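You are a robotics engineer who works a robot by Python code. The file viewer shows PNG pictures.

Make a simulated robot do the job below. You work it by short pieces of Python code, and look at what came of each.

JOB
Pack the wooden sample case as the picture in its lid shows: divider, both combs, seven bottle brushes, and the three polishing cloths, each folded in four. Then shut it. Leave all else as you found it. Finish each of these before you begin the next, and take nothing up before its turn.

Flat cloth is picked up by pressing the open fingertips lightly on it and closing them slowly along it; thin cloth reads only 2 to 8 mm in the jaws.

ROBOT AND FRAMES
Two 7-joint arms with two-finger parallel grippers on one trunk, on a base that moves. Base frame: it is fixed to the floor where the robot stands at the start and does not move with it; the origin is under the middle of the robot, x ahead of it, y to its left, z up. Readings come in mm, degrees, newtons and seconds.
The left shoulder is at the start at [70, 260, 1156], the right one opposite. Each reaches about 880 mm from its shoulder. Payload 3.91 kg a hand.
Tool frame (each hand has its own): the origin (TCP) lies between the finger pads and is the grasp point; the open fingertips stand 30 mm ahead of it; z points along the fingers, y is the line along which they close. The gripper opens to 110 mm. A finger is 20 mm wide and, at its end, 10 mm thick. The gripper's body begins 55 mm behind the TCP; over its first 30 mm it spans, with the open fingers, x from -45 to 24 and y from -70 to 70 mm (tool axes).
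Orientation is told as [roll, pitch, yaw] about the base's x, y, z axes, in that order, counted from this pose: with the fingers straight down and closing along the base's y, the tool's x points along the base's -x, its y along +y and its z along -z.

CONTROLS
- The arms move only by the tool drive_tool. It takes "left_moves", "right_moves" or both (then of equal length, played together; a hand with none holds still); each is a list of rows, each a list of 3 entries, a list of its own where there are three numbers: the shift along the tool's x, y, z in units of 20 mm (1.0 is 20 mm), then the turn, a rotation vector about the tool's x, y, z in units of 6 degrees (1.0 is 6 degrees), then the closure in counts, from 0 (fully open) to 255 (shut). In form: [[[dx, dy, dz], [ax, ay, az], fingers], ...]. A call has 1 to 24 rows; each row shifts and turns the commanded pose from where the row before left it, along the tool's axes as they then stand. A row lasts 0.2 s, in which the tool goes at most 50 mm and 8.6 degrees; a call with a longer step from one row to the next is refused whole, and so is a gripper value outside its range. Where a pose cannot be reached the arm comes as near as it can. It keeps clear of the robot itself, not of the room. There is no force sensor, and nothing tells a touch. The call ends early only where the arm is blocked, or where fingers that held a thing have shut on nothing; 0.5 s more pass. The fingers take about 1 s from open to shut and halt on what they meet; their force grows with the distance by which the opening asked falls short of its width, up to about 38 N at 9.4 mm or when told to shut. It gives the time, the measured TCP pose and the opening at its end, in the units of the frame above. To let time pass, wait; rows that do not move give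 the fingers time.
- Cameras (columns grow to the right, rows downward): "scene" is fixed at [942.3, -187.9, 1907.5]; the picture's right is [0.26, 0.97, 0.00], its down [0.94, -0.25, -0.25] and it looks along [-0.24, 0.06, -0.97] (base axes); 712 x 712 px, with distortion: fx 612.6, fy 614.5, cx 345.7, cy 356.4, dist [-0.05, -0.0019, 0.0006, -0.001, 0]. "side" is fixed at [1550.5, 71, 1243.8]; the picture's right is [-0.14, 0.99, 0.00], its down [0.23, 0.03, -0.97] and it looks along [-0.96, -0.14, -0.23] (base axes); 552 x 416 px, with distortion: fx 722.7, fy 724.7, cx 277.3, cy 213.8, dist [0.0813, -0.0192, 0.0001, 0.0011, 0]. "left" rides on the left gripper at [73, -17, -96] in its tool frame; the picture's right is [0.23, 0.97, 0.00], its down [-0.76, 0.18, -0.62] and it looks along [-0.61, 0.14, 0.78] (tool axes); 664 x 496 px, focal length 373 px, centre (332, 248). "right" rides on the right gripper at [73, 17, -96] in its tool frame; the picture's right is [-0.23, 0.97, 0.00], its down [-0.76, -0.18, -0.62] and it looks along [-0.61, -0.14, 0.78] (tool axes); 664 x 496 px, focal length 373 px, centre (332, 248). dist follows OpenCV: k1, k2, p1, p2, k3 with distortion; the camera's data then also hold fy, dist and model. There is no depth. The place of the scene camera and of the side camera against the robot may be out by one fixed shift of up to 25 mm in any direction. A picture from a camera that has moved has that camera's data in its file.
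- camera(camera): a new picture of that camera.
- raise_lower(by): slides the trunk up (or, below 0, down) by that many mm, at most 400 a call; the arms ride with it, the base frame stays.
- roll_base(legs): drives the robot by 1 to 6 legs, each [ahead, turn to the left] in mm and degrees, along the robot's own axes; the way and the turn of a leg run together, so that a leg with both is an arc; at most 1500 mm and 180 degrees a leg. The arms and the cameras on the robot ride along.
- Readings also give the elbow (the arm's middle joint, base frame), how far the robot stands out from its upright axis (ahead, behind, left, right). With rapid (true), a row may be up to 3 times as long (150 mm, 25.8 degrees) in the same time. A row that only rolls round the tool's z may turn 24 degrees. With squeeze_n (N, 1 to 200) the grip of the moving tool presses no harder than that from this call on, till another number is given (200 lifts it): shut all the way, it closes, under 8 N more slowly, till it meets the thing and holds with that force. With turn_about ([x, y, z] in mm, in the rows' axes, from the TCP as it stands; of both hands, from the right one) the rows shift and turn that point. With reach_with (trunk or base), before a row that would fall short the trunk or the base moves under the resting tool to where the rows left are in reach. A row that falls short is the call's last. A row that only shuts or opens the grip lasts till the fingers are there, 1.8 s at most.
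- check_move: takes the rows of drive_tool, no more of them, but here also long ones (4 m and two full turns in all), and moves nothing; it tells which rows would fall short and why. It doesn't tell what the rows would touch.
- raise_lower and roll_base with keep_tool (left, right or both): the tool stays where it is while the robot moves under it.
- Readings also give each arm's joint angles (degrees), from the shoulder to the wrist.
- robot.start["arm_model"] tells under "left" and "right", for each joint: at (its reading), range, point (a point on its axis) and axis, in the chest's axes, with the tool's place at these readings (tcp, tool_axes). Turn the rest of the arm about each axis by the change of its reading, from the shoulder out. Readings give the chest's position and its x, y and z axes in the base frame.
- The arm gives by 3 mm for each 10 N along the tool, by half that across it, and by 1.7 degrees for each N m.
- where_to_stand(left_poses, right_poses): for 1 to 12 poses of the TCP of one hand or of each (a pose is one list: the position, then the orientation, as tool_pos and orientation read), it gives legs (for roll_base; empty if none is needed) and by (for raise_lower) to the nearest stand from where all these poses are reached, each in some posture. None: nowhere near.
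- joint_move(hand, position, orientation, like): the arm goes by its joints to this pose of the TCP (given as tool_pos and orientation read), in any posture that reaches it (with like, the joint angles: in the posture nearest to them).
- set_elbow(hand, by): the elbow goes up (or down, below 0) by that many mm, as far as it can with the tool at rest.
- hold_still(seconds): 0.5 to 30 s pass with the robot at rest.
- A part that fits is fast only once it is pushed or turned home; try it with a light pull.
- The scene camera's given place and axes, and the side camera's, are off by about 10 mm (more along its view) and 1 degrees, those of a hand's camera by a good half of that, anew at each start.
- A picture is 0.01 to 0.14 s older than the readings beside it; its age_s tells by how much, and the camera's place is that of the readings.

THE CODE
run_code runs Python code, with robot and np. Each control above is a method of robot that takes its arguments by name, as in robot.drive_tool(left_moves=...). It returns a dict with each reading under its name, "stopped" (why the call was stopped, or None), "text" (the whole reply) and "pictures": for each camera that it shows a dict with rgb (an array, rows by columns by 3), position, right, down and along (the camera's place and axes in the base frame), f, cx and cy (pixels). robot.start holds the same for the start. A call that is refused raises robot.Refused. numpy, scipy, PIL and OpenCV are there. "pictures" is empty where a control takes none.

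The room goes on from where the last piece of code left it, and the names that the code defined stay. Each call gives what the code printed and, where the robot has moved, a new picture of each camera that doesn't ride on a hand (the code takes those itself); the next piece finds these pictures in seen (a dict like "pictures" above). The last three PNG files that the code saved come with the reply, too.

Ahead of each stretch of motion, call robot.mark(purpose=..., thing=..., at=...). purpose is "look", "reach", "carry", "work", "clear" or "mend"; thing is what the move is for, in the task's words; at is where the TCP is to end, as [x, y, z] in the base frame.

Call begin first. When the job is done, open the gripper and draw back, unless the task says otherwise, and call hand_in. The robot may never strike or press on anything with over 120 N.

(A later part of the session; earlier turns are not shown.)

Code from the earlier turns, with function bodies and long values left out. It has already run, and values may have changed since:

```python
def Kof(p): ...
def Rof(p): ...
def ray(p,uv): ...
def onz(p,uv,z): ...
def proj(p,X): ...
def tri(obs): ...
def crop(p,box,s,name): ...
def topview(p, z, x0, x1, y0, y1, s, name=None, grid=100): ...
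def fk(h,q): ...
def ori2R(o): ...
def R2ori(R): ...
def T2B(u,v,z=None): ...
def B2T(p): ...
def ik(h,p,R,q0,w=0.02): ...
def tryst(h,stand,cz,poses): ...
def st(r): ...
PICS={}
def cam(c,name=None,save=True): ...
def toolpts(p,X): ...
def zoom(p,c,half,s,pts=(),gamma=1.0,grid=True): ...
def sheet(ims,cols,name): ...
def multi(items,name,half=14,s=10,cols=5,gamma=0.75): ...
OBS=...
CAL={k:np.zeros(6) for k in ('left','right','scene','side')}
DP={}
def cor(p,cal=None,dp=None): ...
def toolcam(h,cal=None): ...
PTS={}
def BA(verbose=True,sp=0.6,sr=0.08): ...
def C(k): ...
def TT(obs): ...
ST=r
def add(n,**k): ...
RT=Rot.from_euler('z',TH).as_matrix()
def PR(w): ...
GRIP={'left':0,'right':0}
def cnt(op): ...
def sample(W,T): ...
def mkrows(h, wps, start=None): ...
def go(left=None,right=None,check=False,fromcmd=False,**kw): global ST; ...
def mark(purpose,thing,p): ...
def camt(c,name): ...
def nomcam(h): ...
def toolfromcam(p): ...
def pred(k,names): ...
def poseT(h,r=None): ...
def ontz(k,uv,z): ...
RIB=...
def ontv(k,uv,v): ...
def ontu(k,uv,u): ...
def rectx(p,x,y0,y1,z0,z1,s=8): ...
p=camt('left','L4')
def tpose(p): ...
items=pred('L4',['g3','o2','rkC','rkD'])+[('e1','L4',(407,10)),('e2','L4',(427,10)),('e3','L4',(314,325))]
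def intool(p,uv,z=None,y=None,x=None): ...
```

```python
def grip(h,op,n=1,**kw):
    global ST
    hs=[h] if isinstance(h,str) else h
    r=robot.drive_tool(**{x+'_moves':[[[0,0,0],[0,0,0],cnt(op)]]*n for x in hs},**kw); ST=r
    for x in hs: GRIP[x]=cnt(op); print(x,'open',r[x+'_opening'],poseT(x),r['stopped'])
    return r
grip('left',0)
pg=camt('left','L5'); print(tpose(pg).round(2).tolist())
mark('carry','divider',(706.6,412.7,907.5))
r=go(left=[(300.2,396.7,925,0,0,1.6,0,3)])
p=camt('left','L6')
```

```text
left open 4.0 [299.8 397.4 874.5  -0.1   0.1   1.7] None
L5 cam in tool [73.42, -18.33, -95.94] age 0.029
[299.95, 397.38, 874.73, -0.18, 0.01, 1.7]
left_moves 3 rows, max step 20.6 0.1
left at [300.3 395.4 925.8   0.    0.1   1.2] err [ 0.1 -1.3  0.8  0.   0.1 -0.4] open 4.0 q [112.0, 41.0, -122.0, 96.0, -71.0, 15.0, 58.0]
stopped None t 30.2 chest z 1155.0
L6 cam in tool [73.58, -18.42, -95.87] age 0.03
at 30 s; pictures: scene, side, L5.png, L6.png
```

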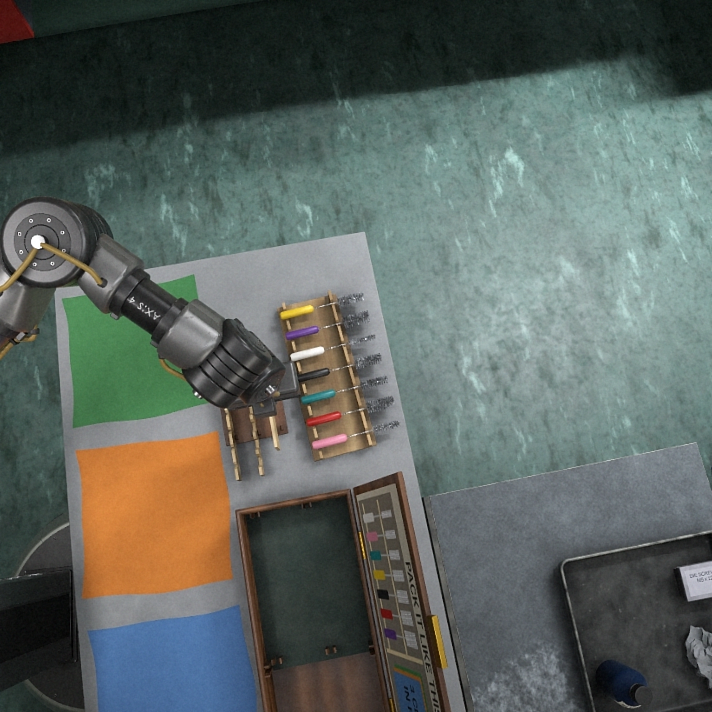

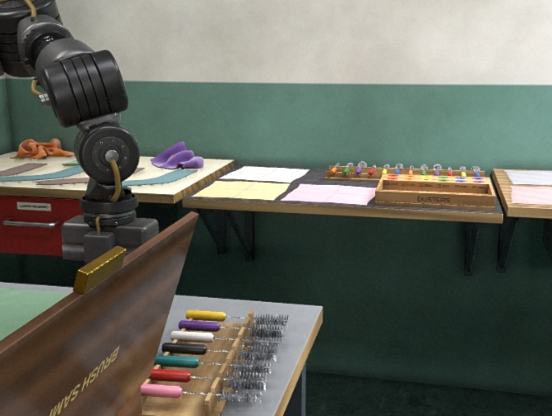

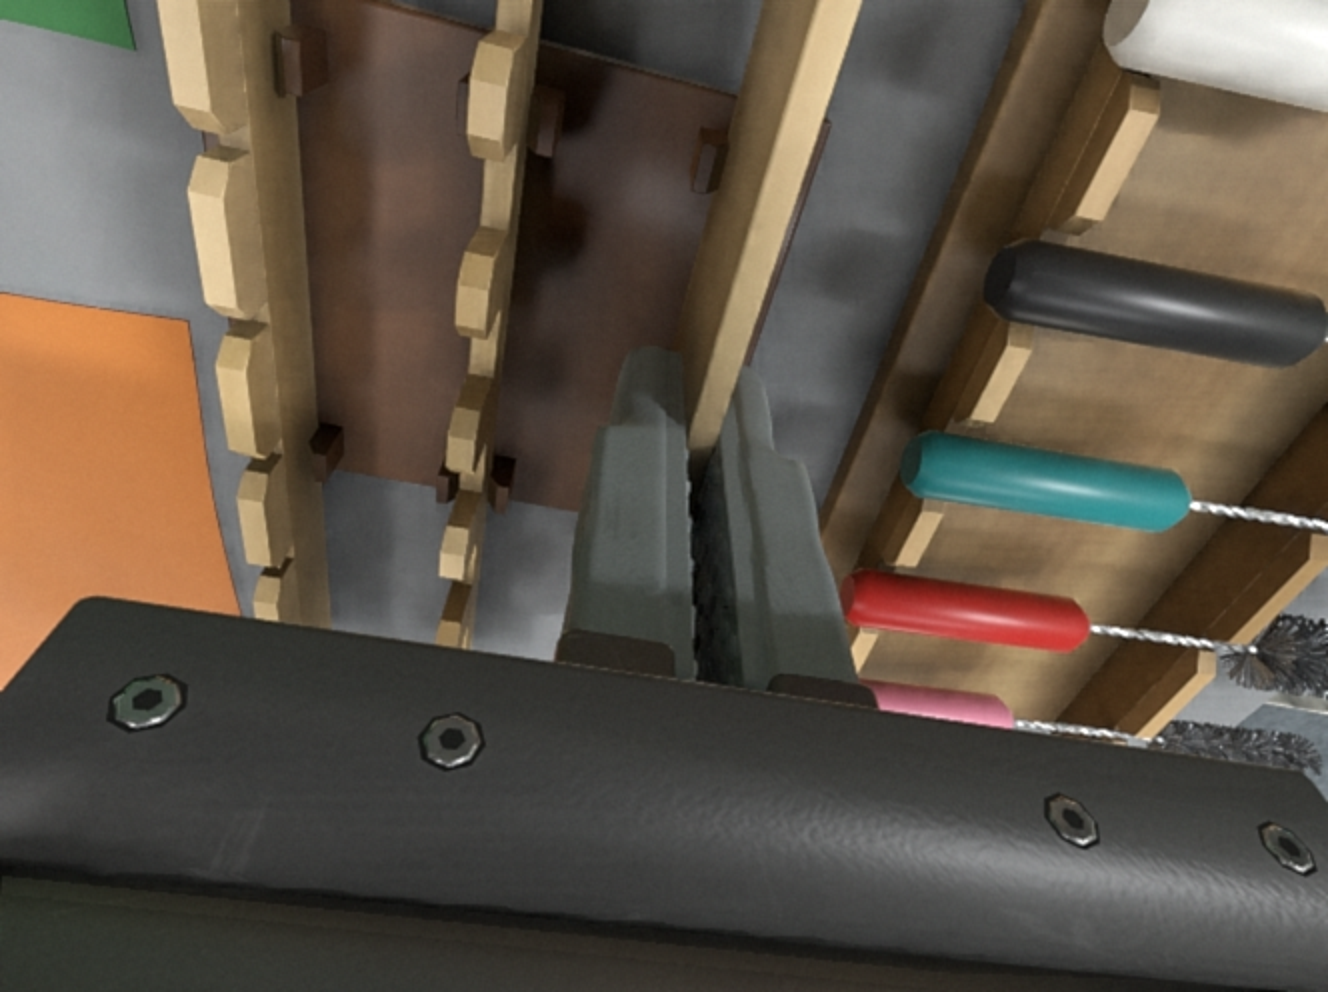

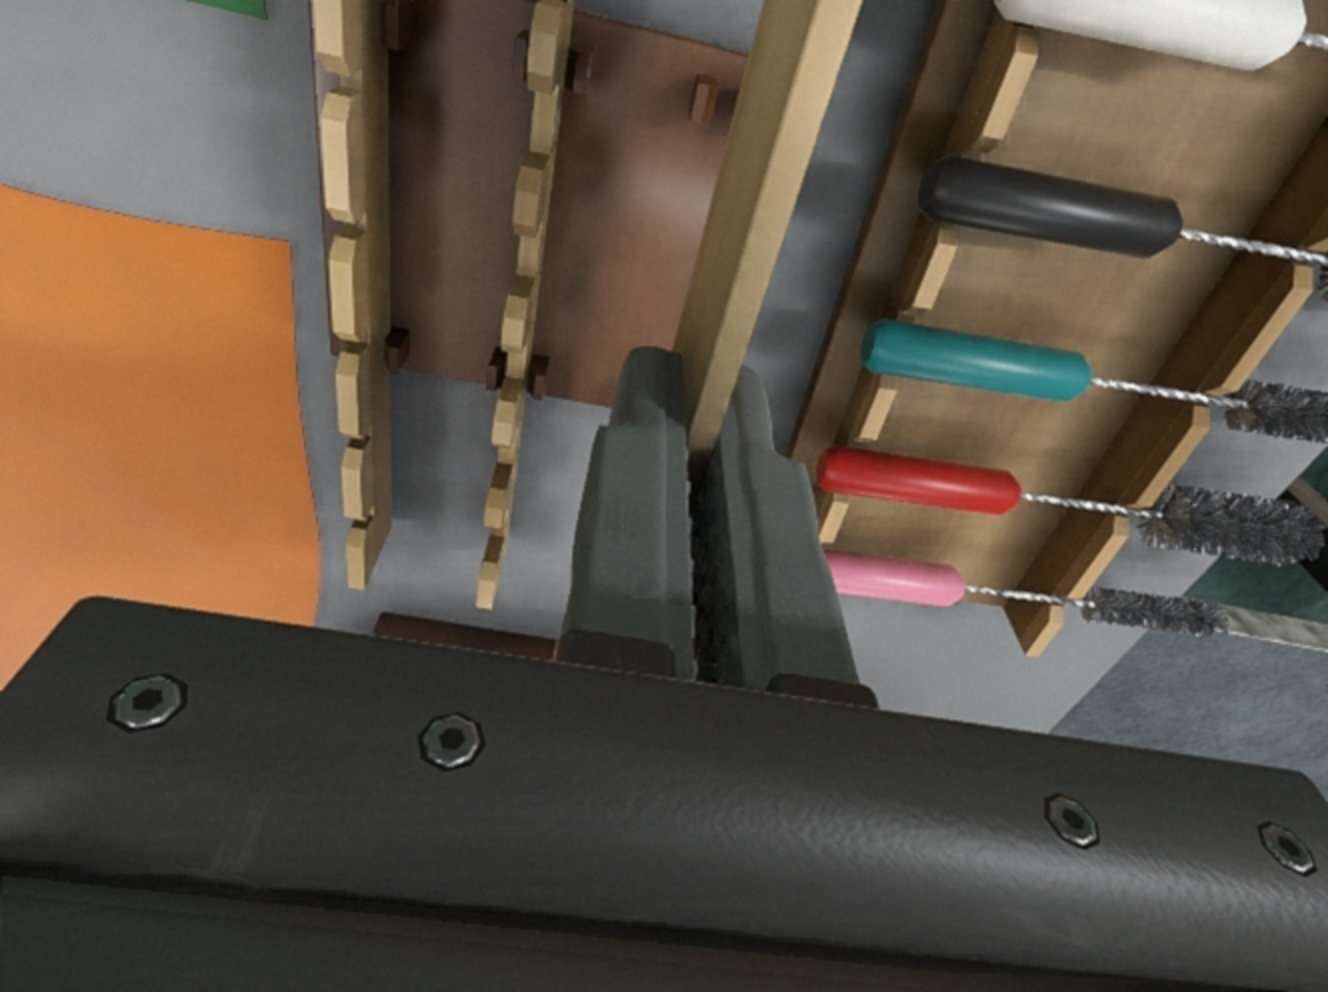

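```python
r=go(left=[(330,392,985,0,0,12,0,3),(500,378,995,0,0,55,0,6),(660,372,982,0,0,90.25,0,6)])
p=camt('left','L7'); print(tpose(p).round(2).tolist())
```

```text
left_moves 15 rows, max step 33.0 8.0
left at [659.9 373.8 980.4   0.   -0.1  90.1] err [-0.1  1.8 -1.6  0.  -0.1 -0.1] open 4.0 q [108.0, -4.0, -104.0, 75.0, -80.0, 22.0, 172.0]
stopped None t 33.7 chest z 1154.7
L7 cam in tool [74.17, -16.21, -95.83] age 0.033
[659.78, 373.79, 980.36, -0.08, -0.07, 90.13]
at 34 s; pictures: scene, side, L7.png
```

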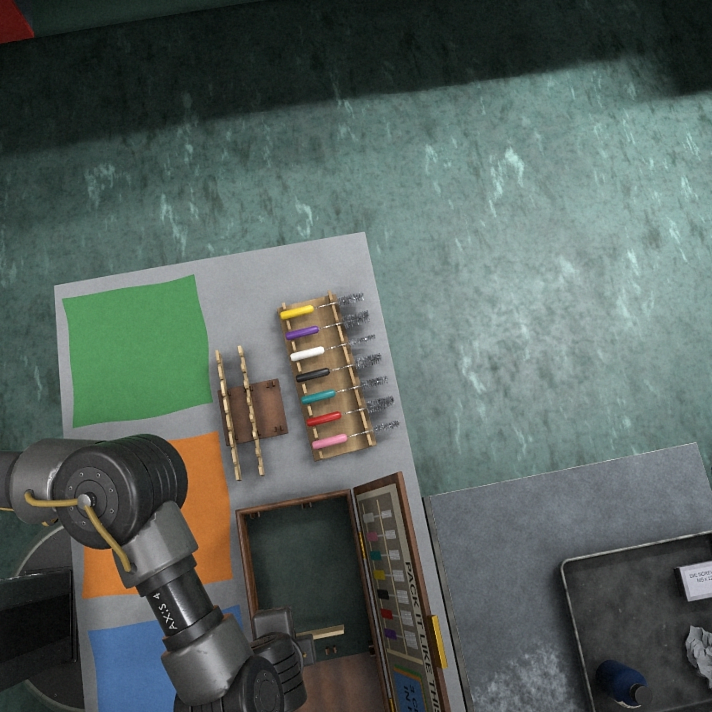

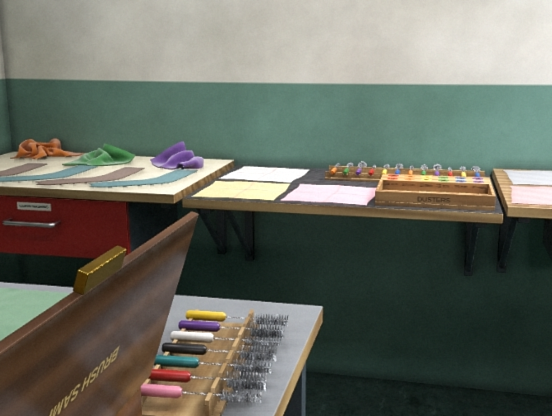

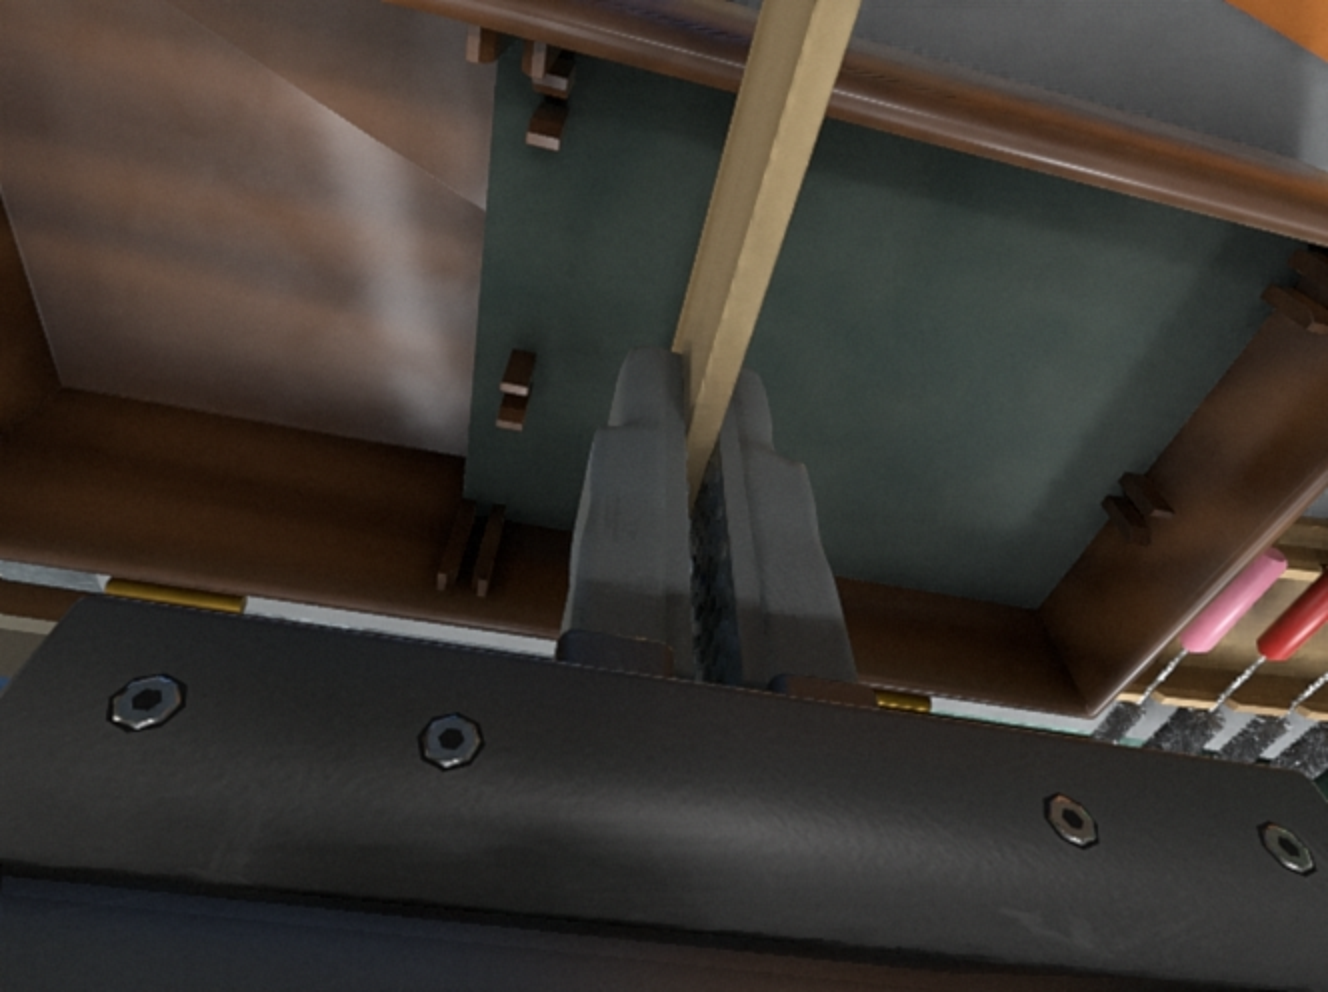

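```python
def keepscene(name):
    p=seen['scene']; p['cam']='scene'; PICS[name]=p; return p
keepscene('S7')
items=pred('L7',['dBackL','dBackR','cBackR_f','cBackR_b','cFrontR_b','cBL'])+[('dFrontR','L7',proj(C('L7'),T2B(713.6,333,898))),('dFrontL','L7',proj(C('L7'),T2B(700.3,333,898)))]
tp,R=toolfromcam(PICS['L7'])
items+=[('far end','S7',proj(C('S7'),tp+R@[-83.2,0,4.9])),('wallF','L7',(300,32)),('woodcorner','L7',(31,193)),('feltcorner','L7',(519,305))]
for it in items: print(it)
multi(items,'a.png',cols=4,s=12,gamma=0.6)
```

```text
('dBackL', 'L7', array([240.2, 294.1]))
('dBackR', 'L7', array([220., 291.]))
('cBackR_f', 'L7', array([256.8, 195. ]))
('cBackR_b', 'L7', array([254.3, 213.7]))
('cFrontR_b', 'L7', array([271.9,  71.4]))
('cBL', 'L7', array([546.6, 360.4]))
('dFrontR', 'L7', array([236.5,  21.9]))
('dFrontL', 'L7', array([269. ,  30.5]))
('far end', 'S7', array([343. , 631.2]))
('wallF', 'L7', (300, 32))
('woodcorner', 'L7', (31, 193))
('feltcorner', 'L7', (519, 305))
at 34 s; pictures: a.png
```

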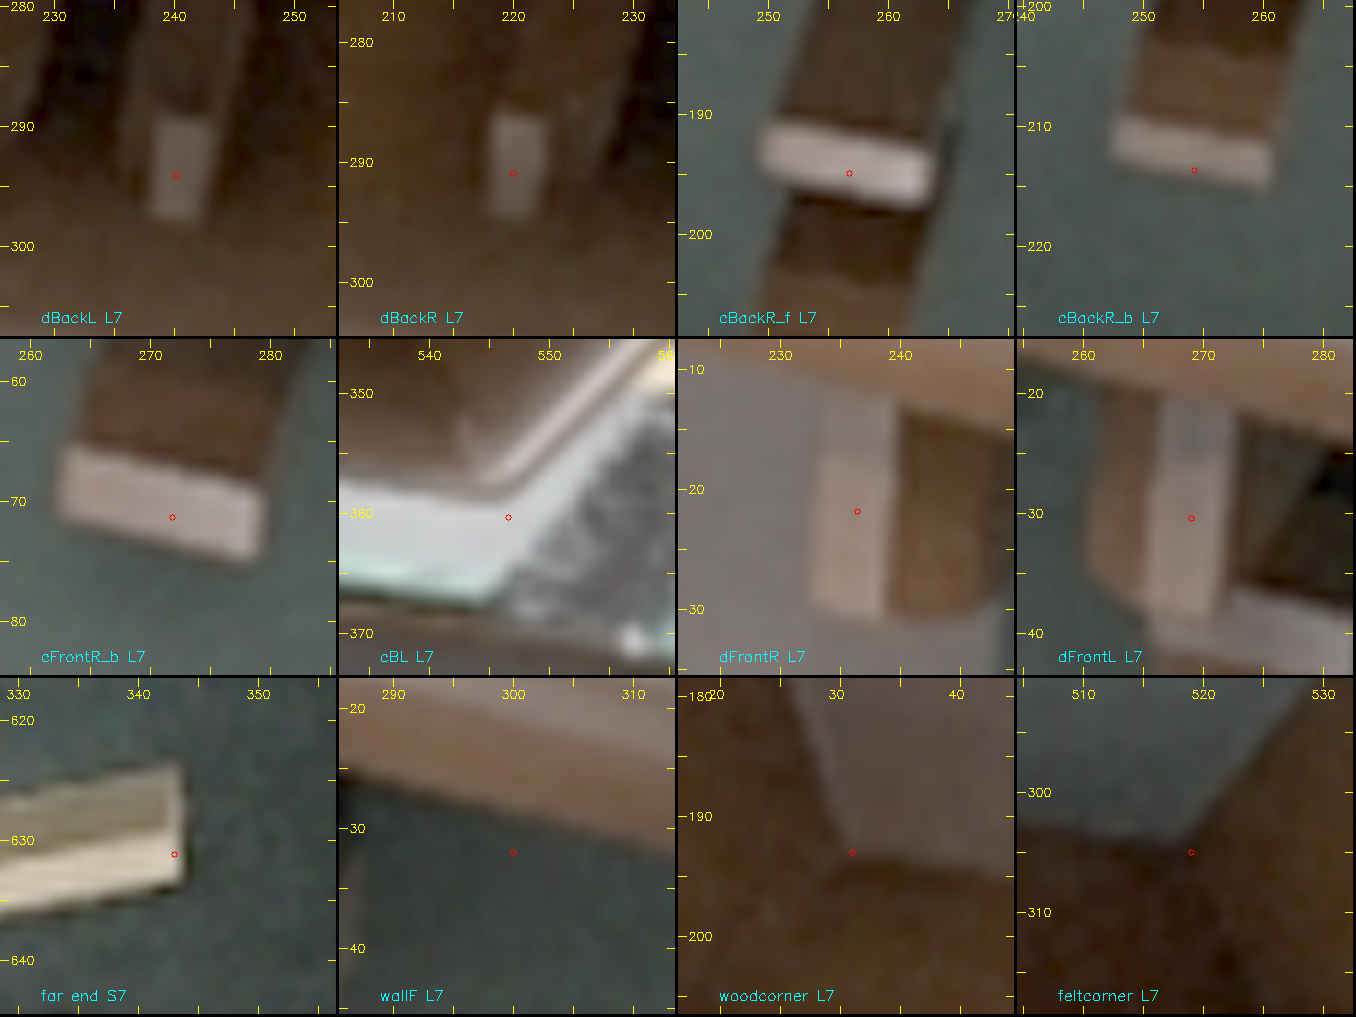

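```python
add('dBackL',L7=(240.5,293.5));add('dBackR',L7=(220.3,290.4));add('cBackR_f',L7=(256.4,194.3));add('cBackR_b',L7=(254.0,212.2));add('cFrontR_b',L7=(270.9,70.2))
add('feltBL',L7=(518.6,304.3),L2=(333.3,111.6))
BA(False)
for n in ('dBackL','dBackR','cBackR_f','cBackR_b','cFrontR_f','cFrontR_b','cBackL_f','cBackL_b','feltBL'): print(n,B2T(PTS[n]))
print(CAL['left'].round(2).tolist(),DP['L7'].round(2).tolist())
zr=PTS['dBackL'][2]
def raw(k): return cor(PICS[k])
def rawz(k,uv,z): return np.array([B2T(x) for x in np.atleast_2d(onz(raw(k),uv,z))])
print('back ribs, ends',rawz('L7',[(240.0,297.9),(219.9,294.8),(240.9,289.1),(220.6,286.1)],zr))
print('front ribs, inner ends',rawz('L7',[(235.5,30.6),(268.0,38.5)],zr))
for z in (903,905): print('front wall',rawz('L7',[(300,29.2),(235,11.5)],z))
print('felt',rawz('L7',[(518.6,304.3)],856.5),'wood',[rawz('L7',[(30.2,193.6)],z) for z in (823,825)])
print('far end seen',ontz('S7',(343.7,631.4),tp[2]-4.9),'tool',B2T(tp))
```

```text
dBackL [699.6 491.8 898.3]
dBackR [712.9 491.9 898.3]
cBackR_f [698.7 423.7 880.3]
cBackR_b [698.8 437.  880.4]
cFrontR_f [699.2 339.6 879.1]
cFrontR_b [699.1 353.  880.2]
cBackL_f [478.3 421.9 880.4]
cBackL_b [478.1 435.6 879.8]
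feltBL [474.6 493.9 859.5]
[-4.06, -1.92, 1.08, 0.25, -0.04, -0.05] [-0.09, 0.31, 0.01, 0.03, 0.02, -0.09]
back ribs, ends [[699.4 495.7 898.3]
 [712.8 495.8 898.3]
 [699.5 487.  898.3]
 [712.8 487.3 898.3]]
front ribs, inner ends [[713.7 336.1 898.3]
 [700.3 335.9 898.3]]
front wall [[687.7 328.8 903. ]
 [713.4 328.7 903. ]]
front wall [[687.6 328.5 905. ]
 [713.1 328.3 905. ]]
felt [[471.8 495.3 856.5]] wood [array([[874.6, 499. , 823. ]]), array([[873.1, 497.5, 825. ]])]
far end seen [660.2 457.8 975.5] tool [659.8 373.8 980.4]
at 34 s; pictures: none, as the robot has not moved
```

```python
TG=(706.55,411.35)
r=go(left=[(TG[0],TG[1],972,0,0,90.33,0,4),(TG[0],TG[1],962,0,0,90.33,0,2)])
p=camt('left','L8'); print(tpose(p).round(2).tolist())
```

```text
left_moves 6 rows, max step 20.1 0.1
left at [707.  411.1 962.8   0.   -0.2  90.6] err [ 0.4 -0.3  0.8  0.  -0.2  0.3] open 4.0 q [109.0, -17.0, -118.0, 53.0, -73.0, 34.0, 165.0]
stopped None t 35.3 chest z 1154.8
L8 cam in tool [74.0, -16.16, -95.86] age 0.035
[706.95, 411.16, 962.61, -0.11, -0.11, 90.58]
at 35 s; pictures: scene, side, L8.png
```

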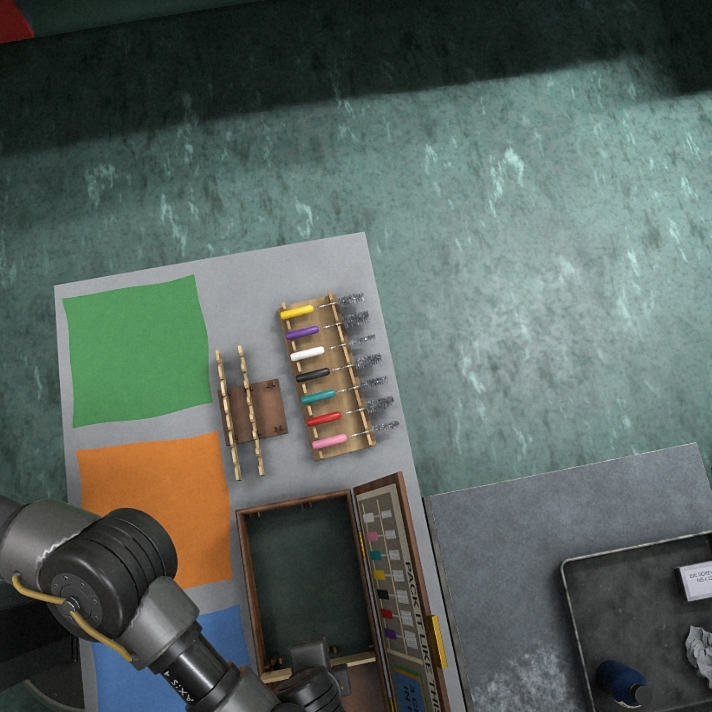

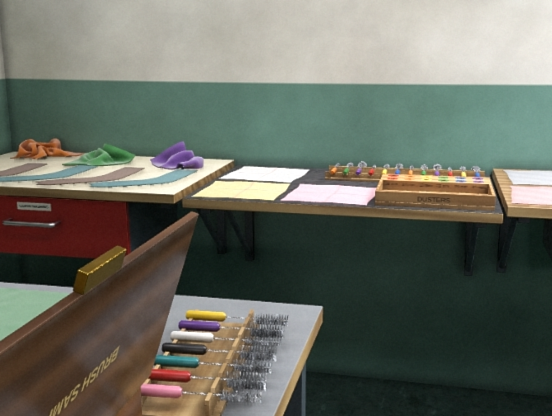

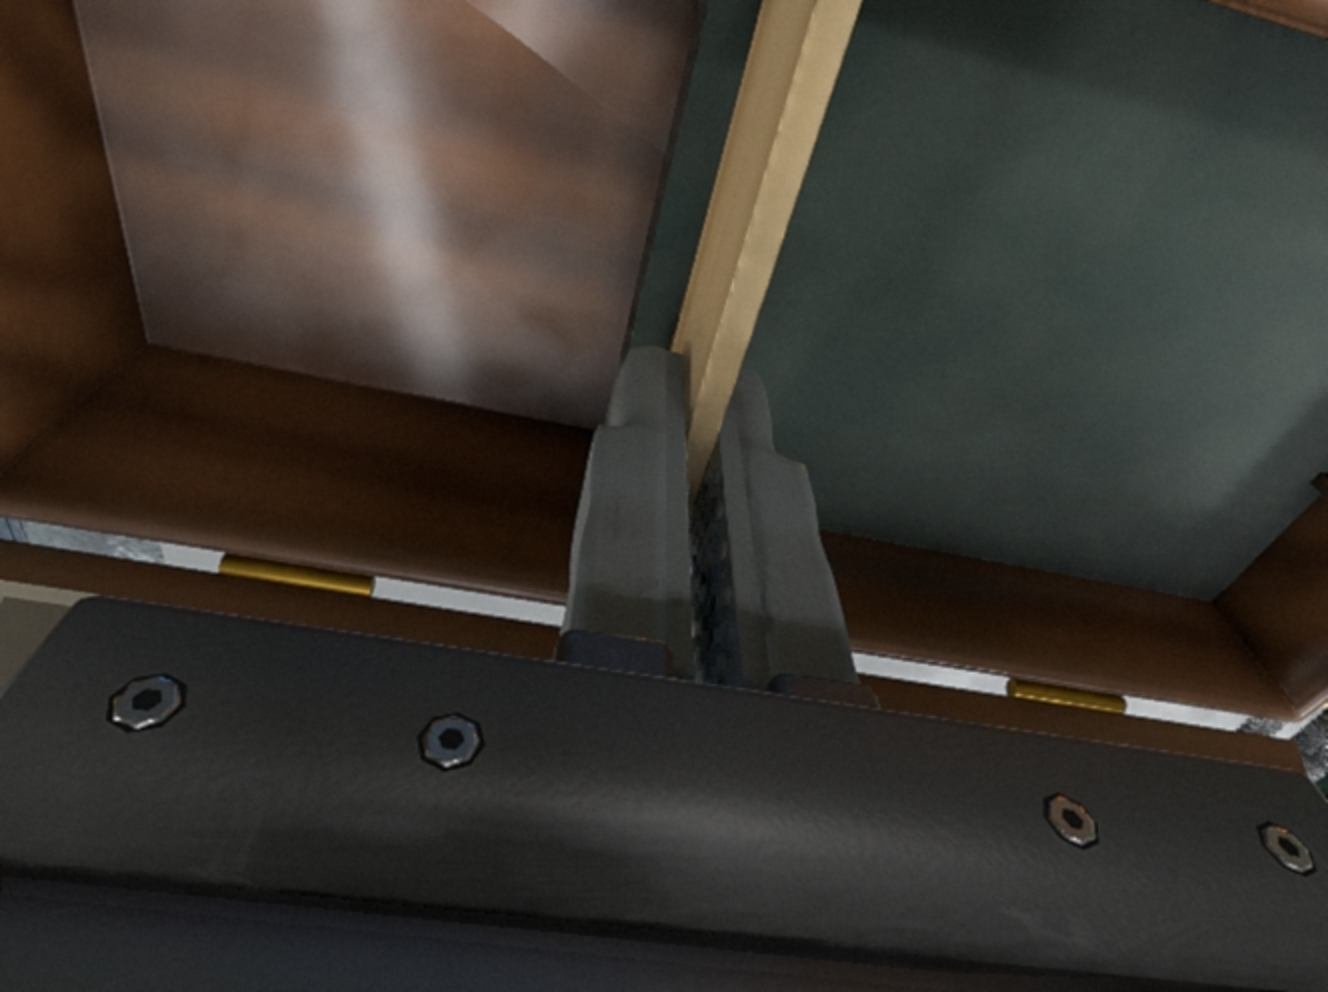

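```python
keepscene('S8')
r=go(left=[(TG[0],TG[1],950,0,0,90.33,0,3)])
p=camt('left','L9'); print(tpose(p).round(2).tolist())
p=cam('scene','S9',False); q=cam('right','R9',False)
sheet([zoom(PICS['S8'],(366,654),24,15,gamma=0.7),zoom(PICS['S9'],(366,654),24,15,gamma=0.7),zoom(PICS['R9'],(450,200),90,4,gamma=0.7)],2,'a.png')
```

```text
left_moves 3 rows, max step 5.2 0.1
left at [705.7 411.7 949.8   0.   -0.1  90.6] err [-0.8  0.3 -0.2  0.  -0.1  0.3] open 4.0 q [107.0, -16.0, -118.0, 54.0, -72.0, 33.0, 165.0]
stopped None t 36.2 chest z 1154.7
L9 cam in tool [74.17, -16.16, -95.83] age 0.036
[705.69, 411.69, 949.65, -0.12, -0.07, 90.61]
at 36 s; pictures: scene, side, L9.png, a.png
```

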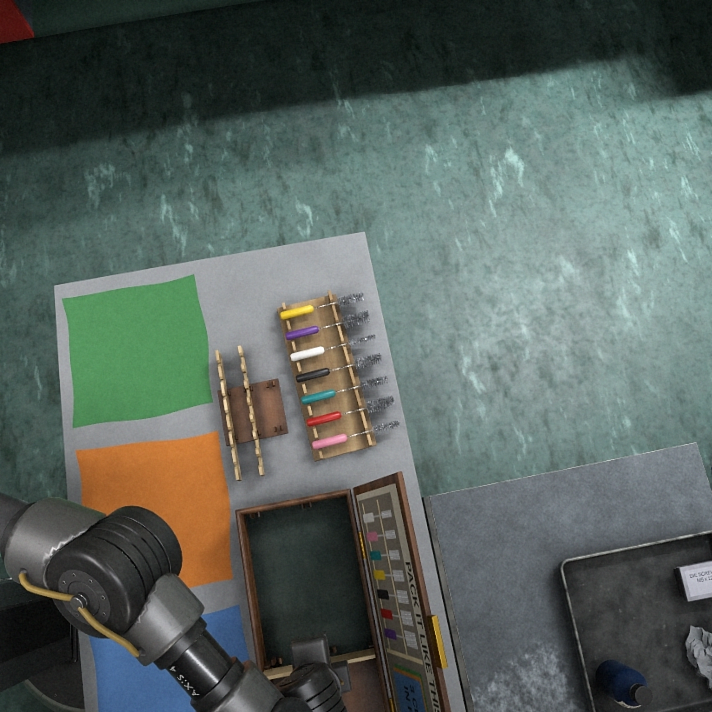

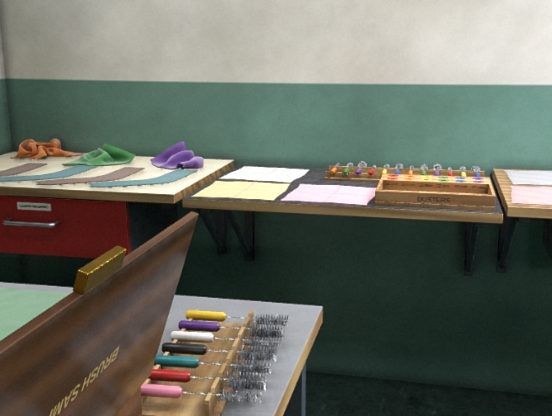

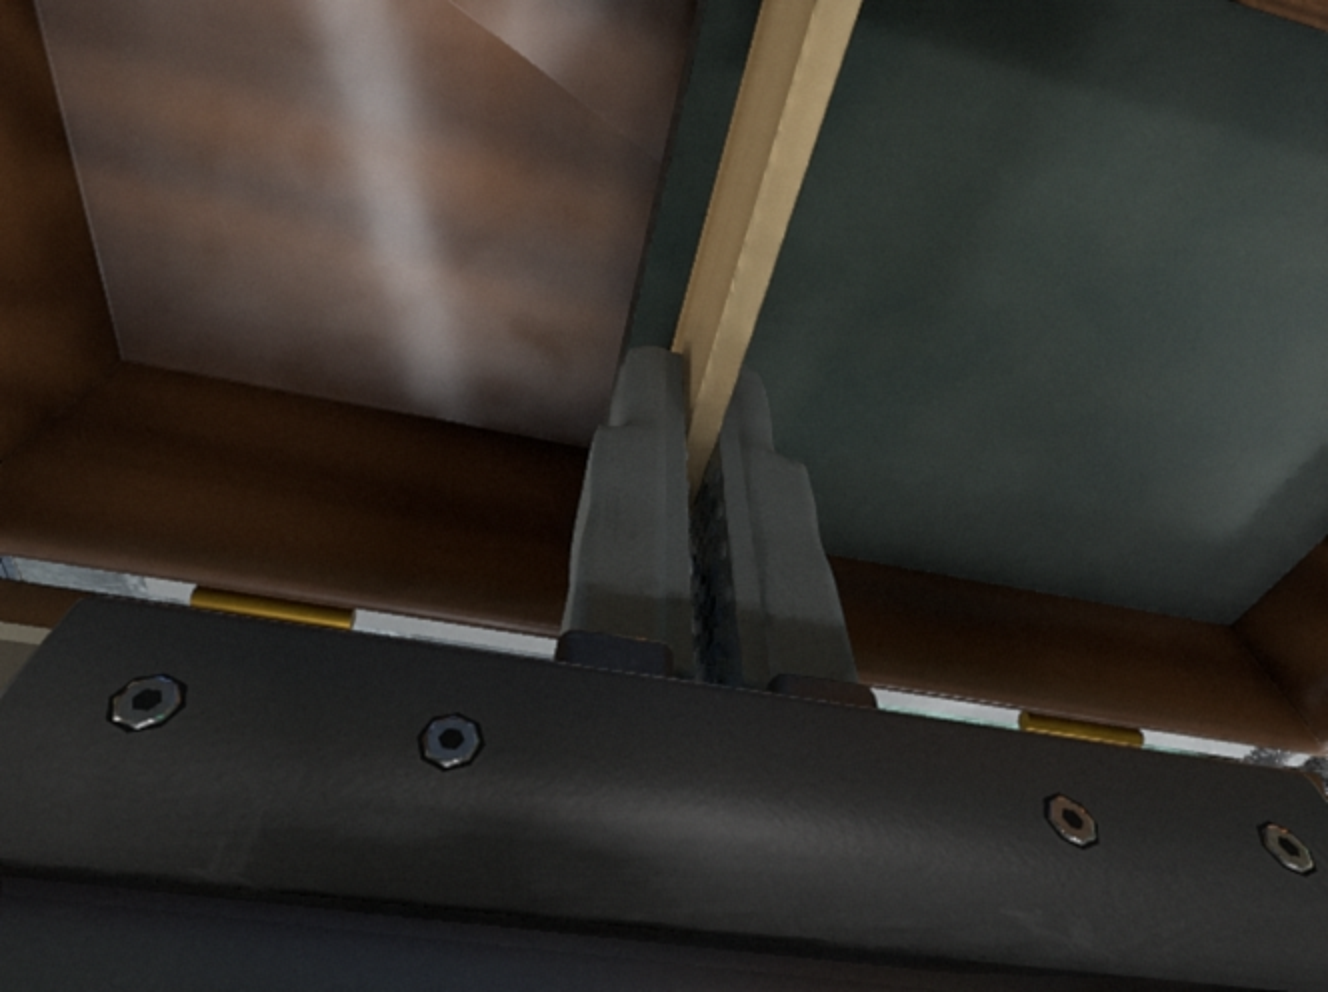

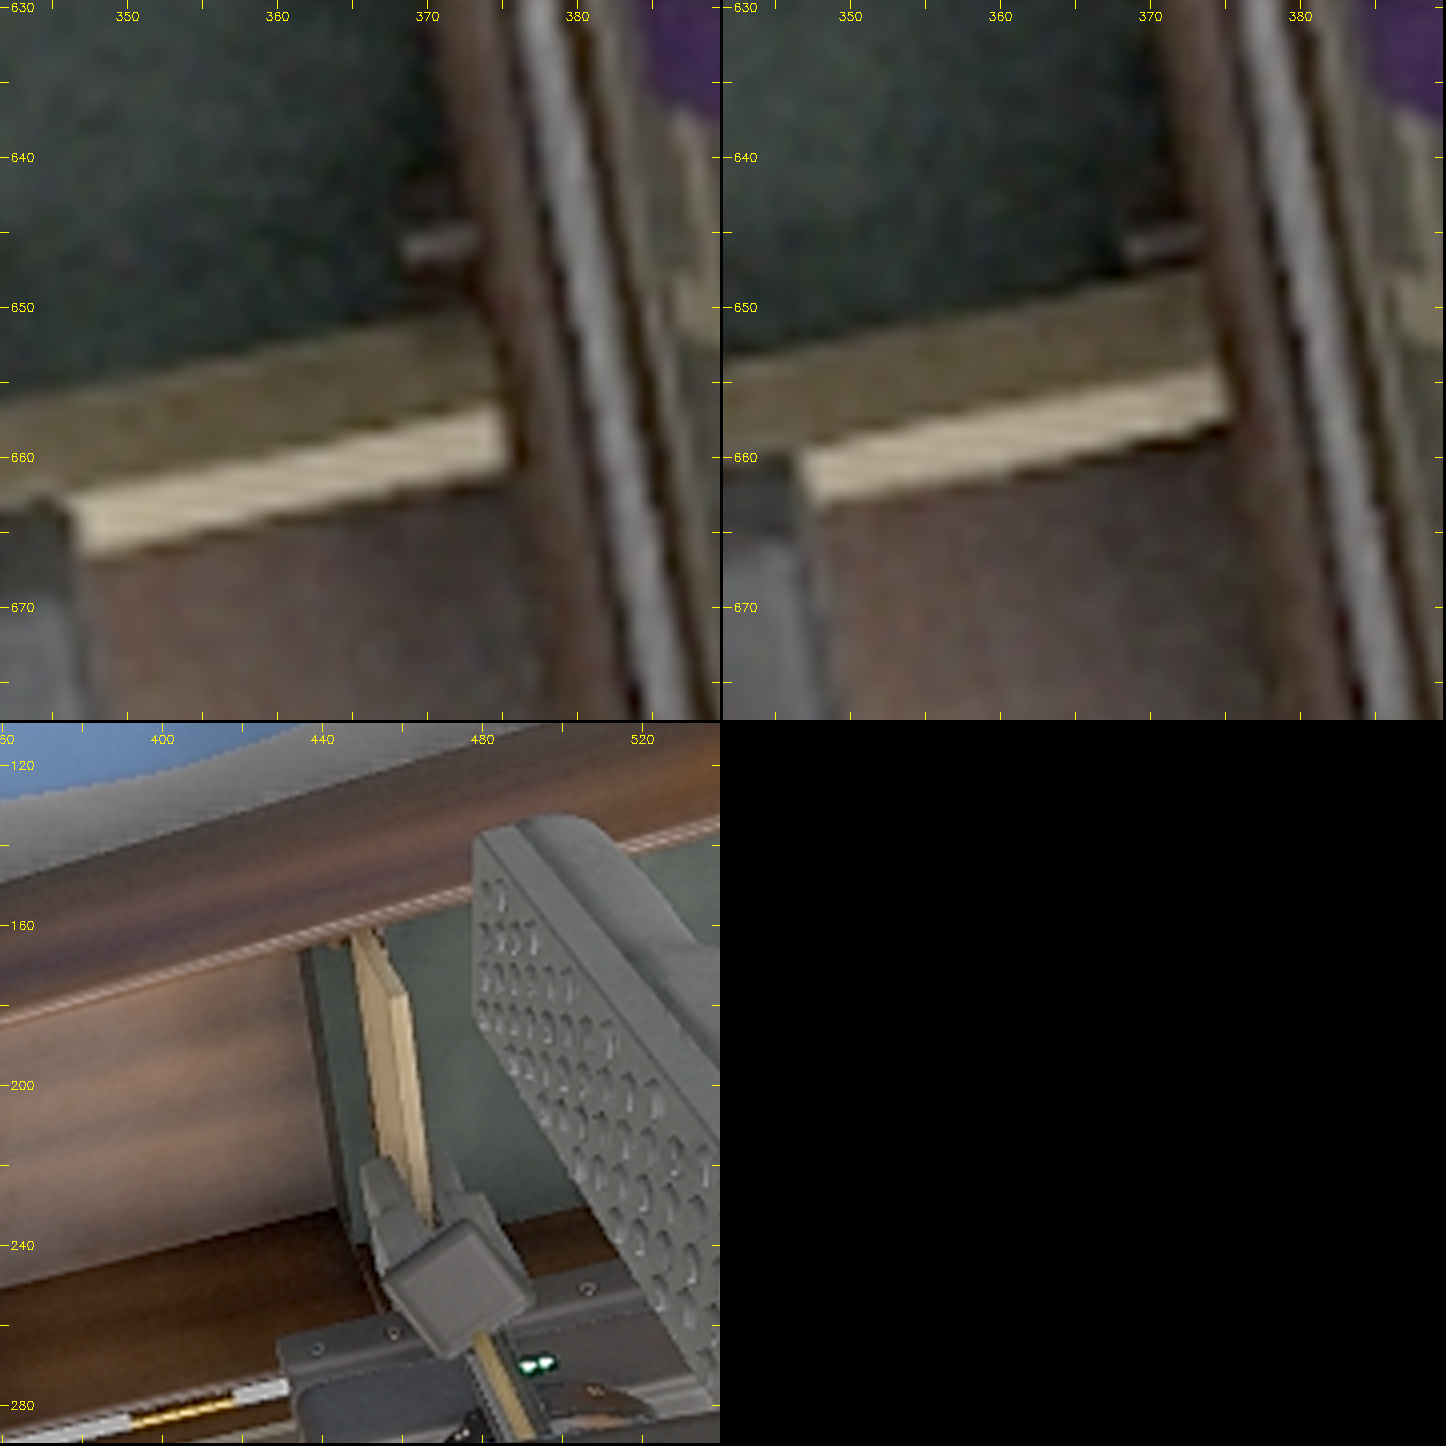

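```python
r=go(left=[(TG[0],411.5,938,0,0,90.35,0,3),(TG[0],411.5,925,0,0,90.35,0,2)])
e=poseT('left')[2]-925
if e<1.5 and not r['stopped']:
    r=go(left=[(TG[0],411.5,910,0,0,90.35,0,3),(TG[0],411.5,905,0,0,90.35,0,2)],fromcmd=True)
p=camt('left','L10'); print(tpose(p).round(2).tolist())
p=cam('scene','S10',False); q=cam('right','R10',False)
sheet([zoom(PICS['S10'],(366,654),24,15,gamma=0.7),zoom(PICS['R10'],(450,200),60,6,gamma=0.7)],2,'a.png')
```

```text
left_moves 5 rows, max step 7.1 0.1
left at [707.2 411.4 925.2   0.1   0.4  90.1] err [ 0.6 -0.1  0.2  0.1  0.4 -0.2] open 4.0 q [105.0, -17.0, -119.0, 52.0, -72.0, 32.0, 165.0]
stopped None t 37.6 chest z 1154.8
left_moves 5 rows, max step 5.8 0.0
left at [707.1 411.4 908.4  -0.    0.3  90.2] err [ 0.5 -0.1  3.4 -0.   0.3 -0.2] open 4.0 q [103.0, -17.0, -119.0, 52.0, -71.0, 30.0, 165.0]
stopped None t 38.8 chest z 1154.9
L10 cam in tool [74.26, -16.14, -95.91] age 0.039
[706.96, 411.23, 908.4, -0.07, 0.38, 90.16]
at 39 s; pictures: scene, side, L10.png, a.png
```

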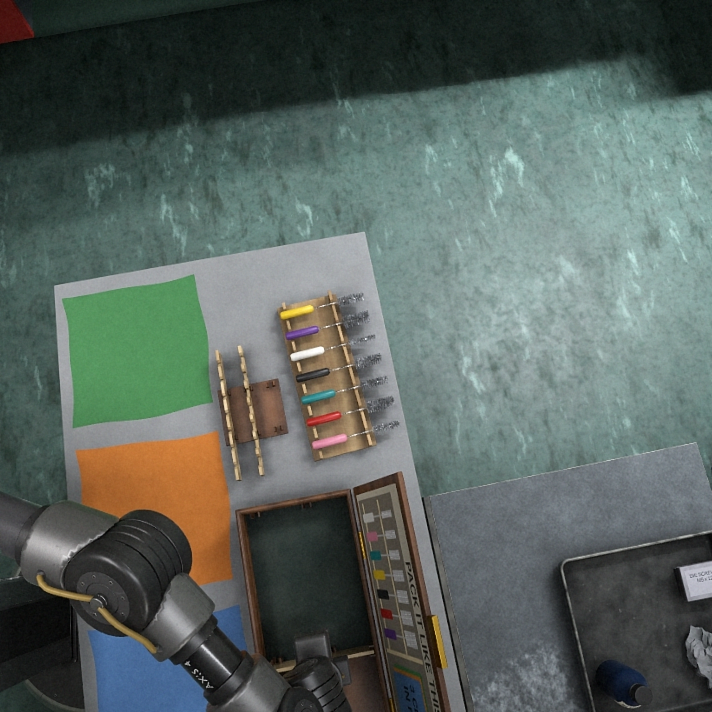

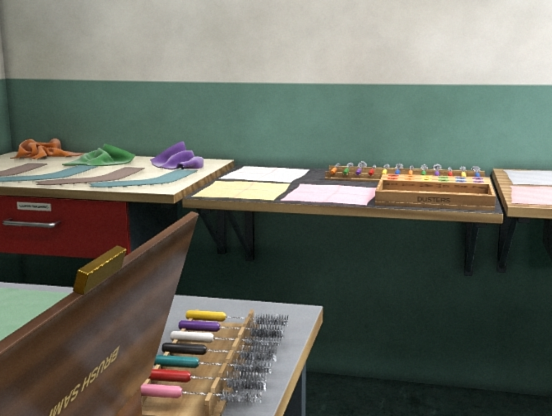

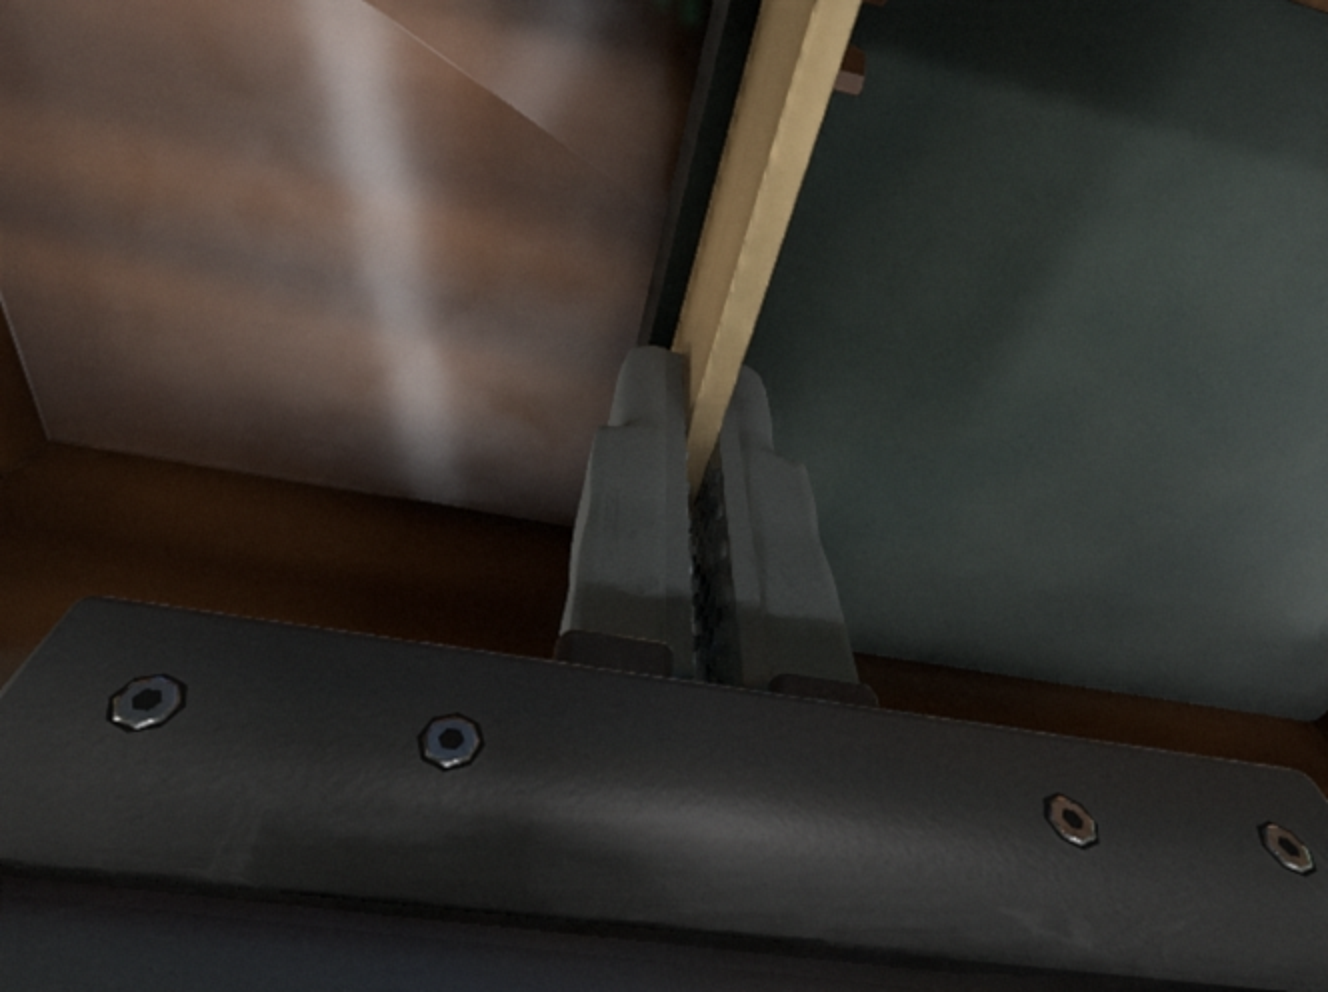

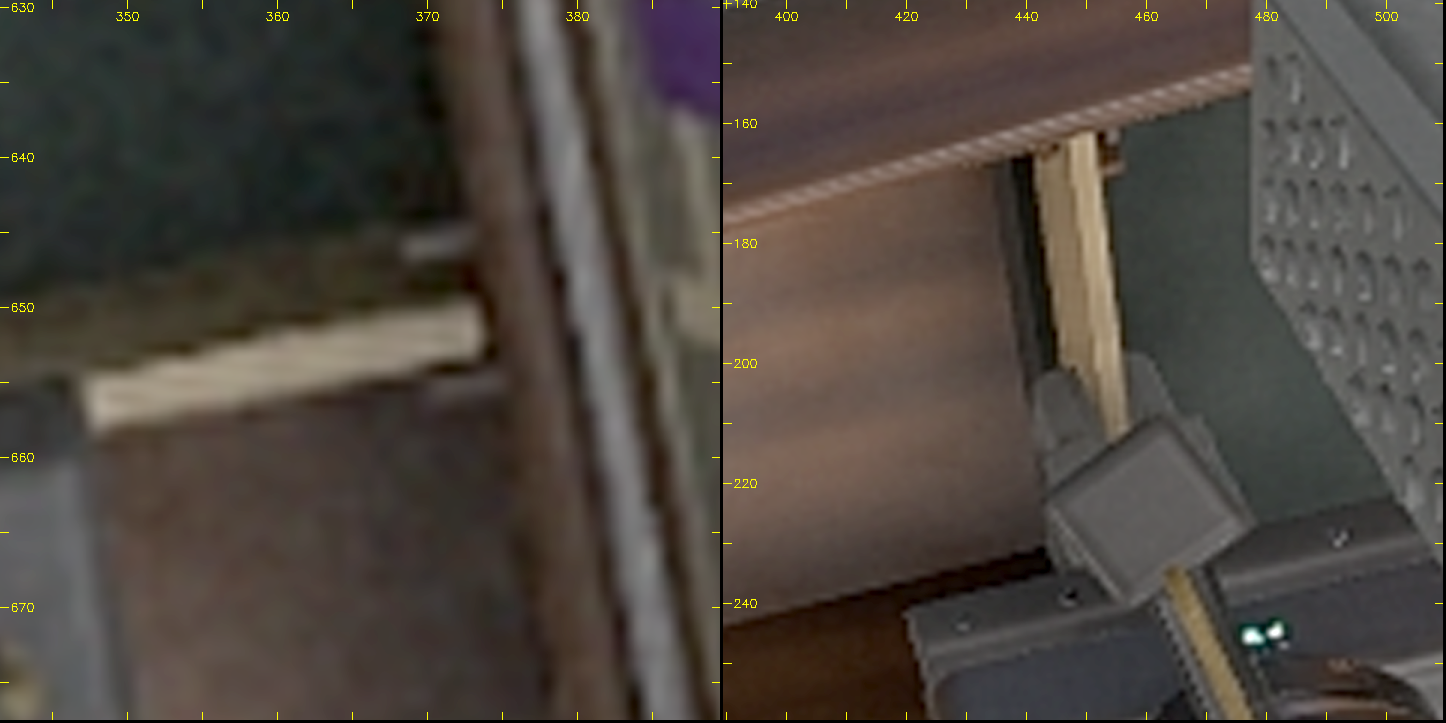

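```python
items=[('felt','L7',(518.6,304.3)),('felt','L8',(609,301)),('felt','L9',(617,313)),('felt','L10',(659,360)),('felt','L2',(333.3,111.6)),('felt','R2',(612,204)),('felt','L1',(292,215)),
('wood','L7',(30.2,193.6)),('wood','L8',(74,171)),('wood','L9',(61,180)),('wood','L10',(24,220)),('wood','R2',(351,253))]
multi(items,'a.png',cols=4,s=12,gamma=0.45)
sheet([zoom(PICS['L10'],(335,150),45,8,gamma=0.5),zoom(PICS['L10'],(365,40),45,8,gamma=0.5)],2,'b.png')
```

```text
at 39 s; pictures: a.png, b.png
```

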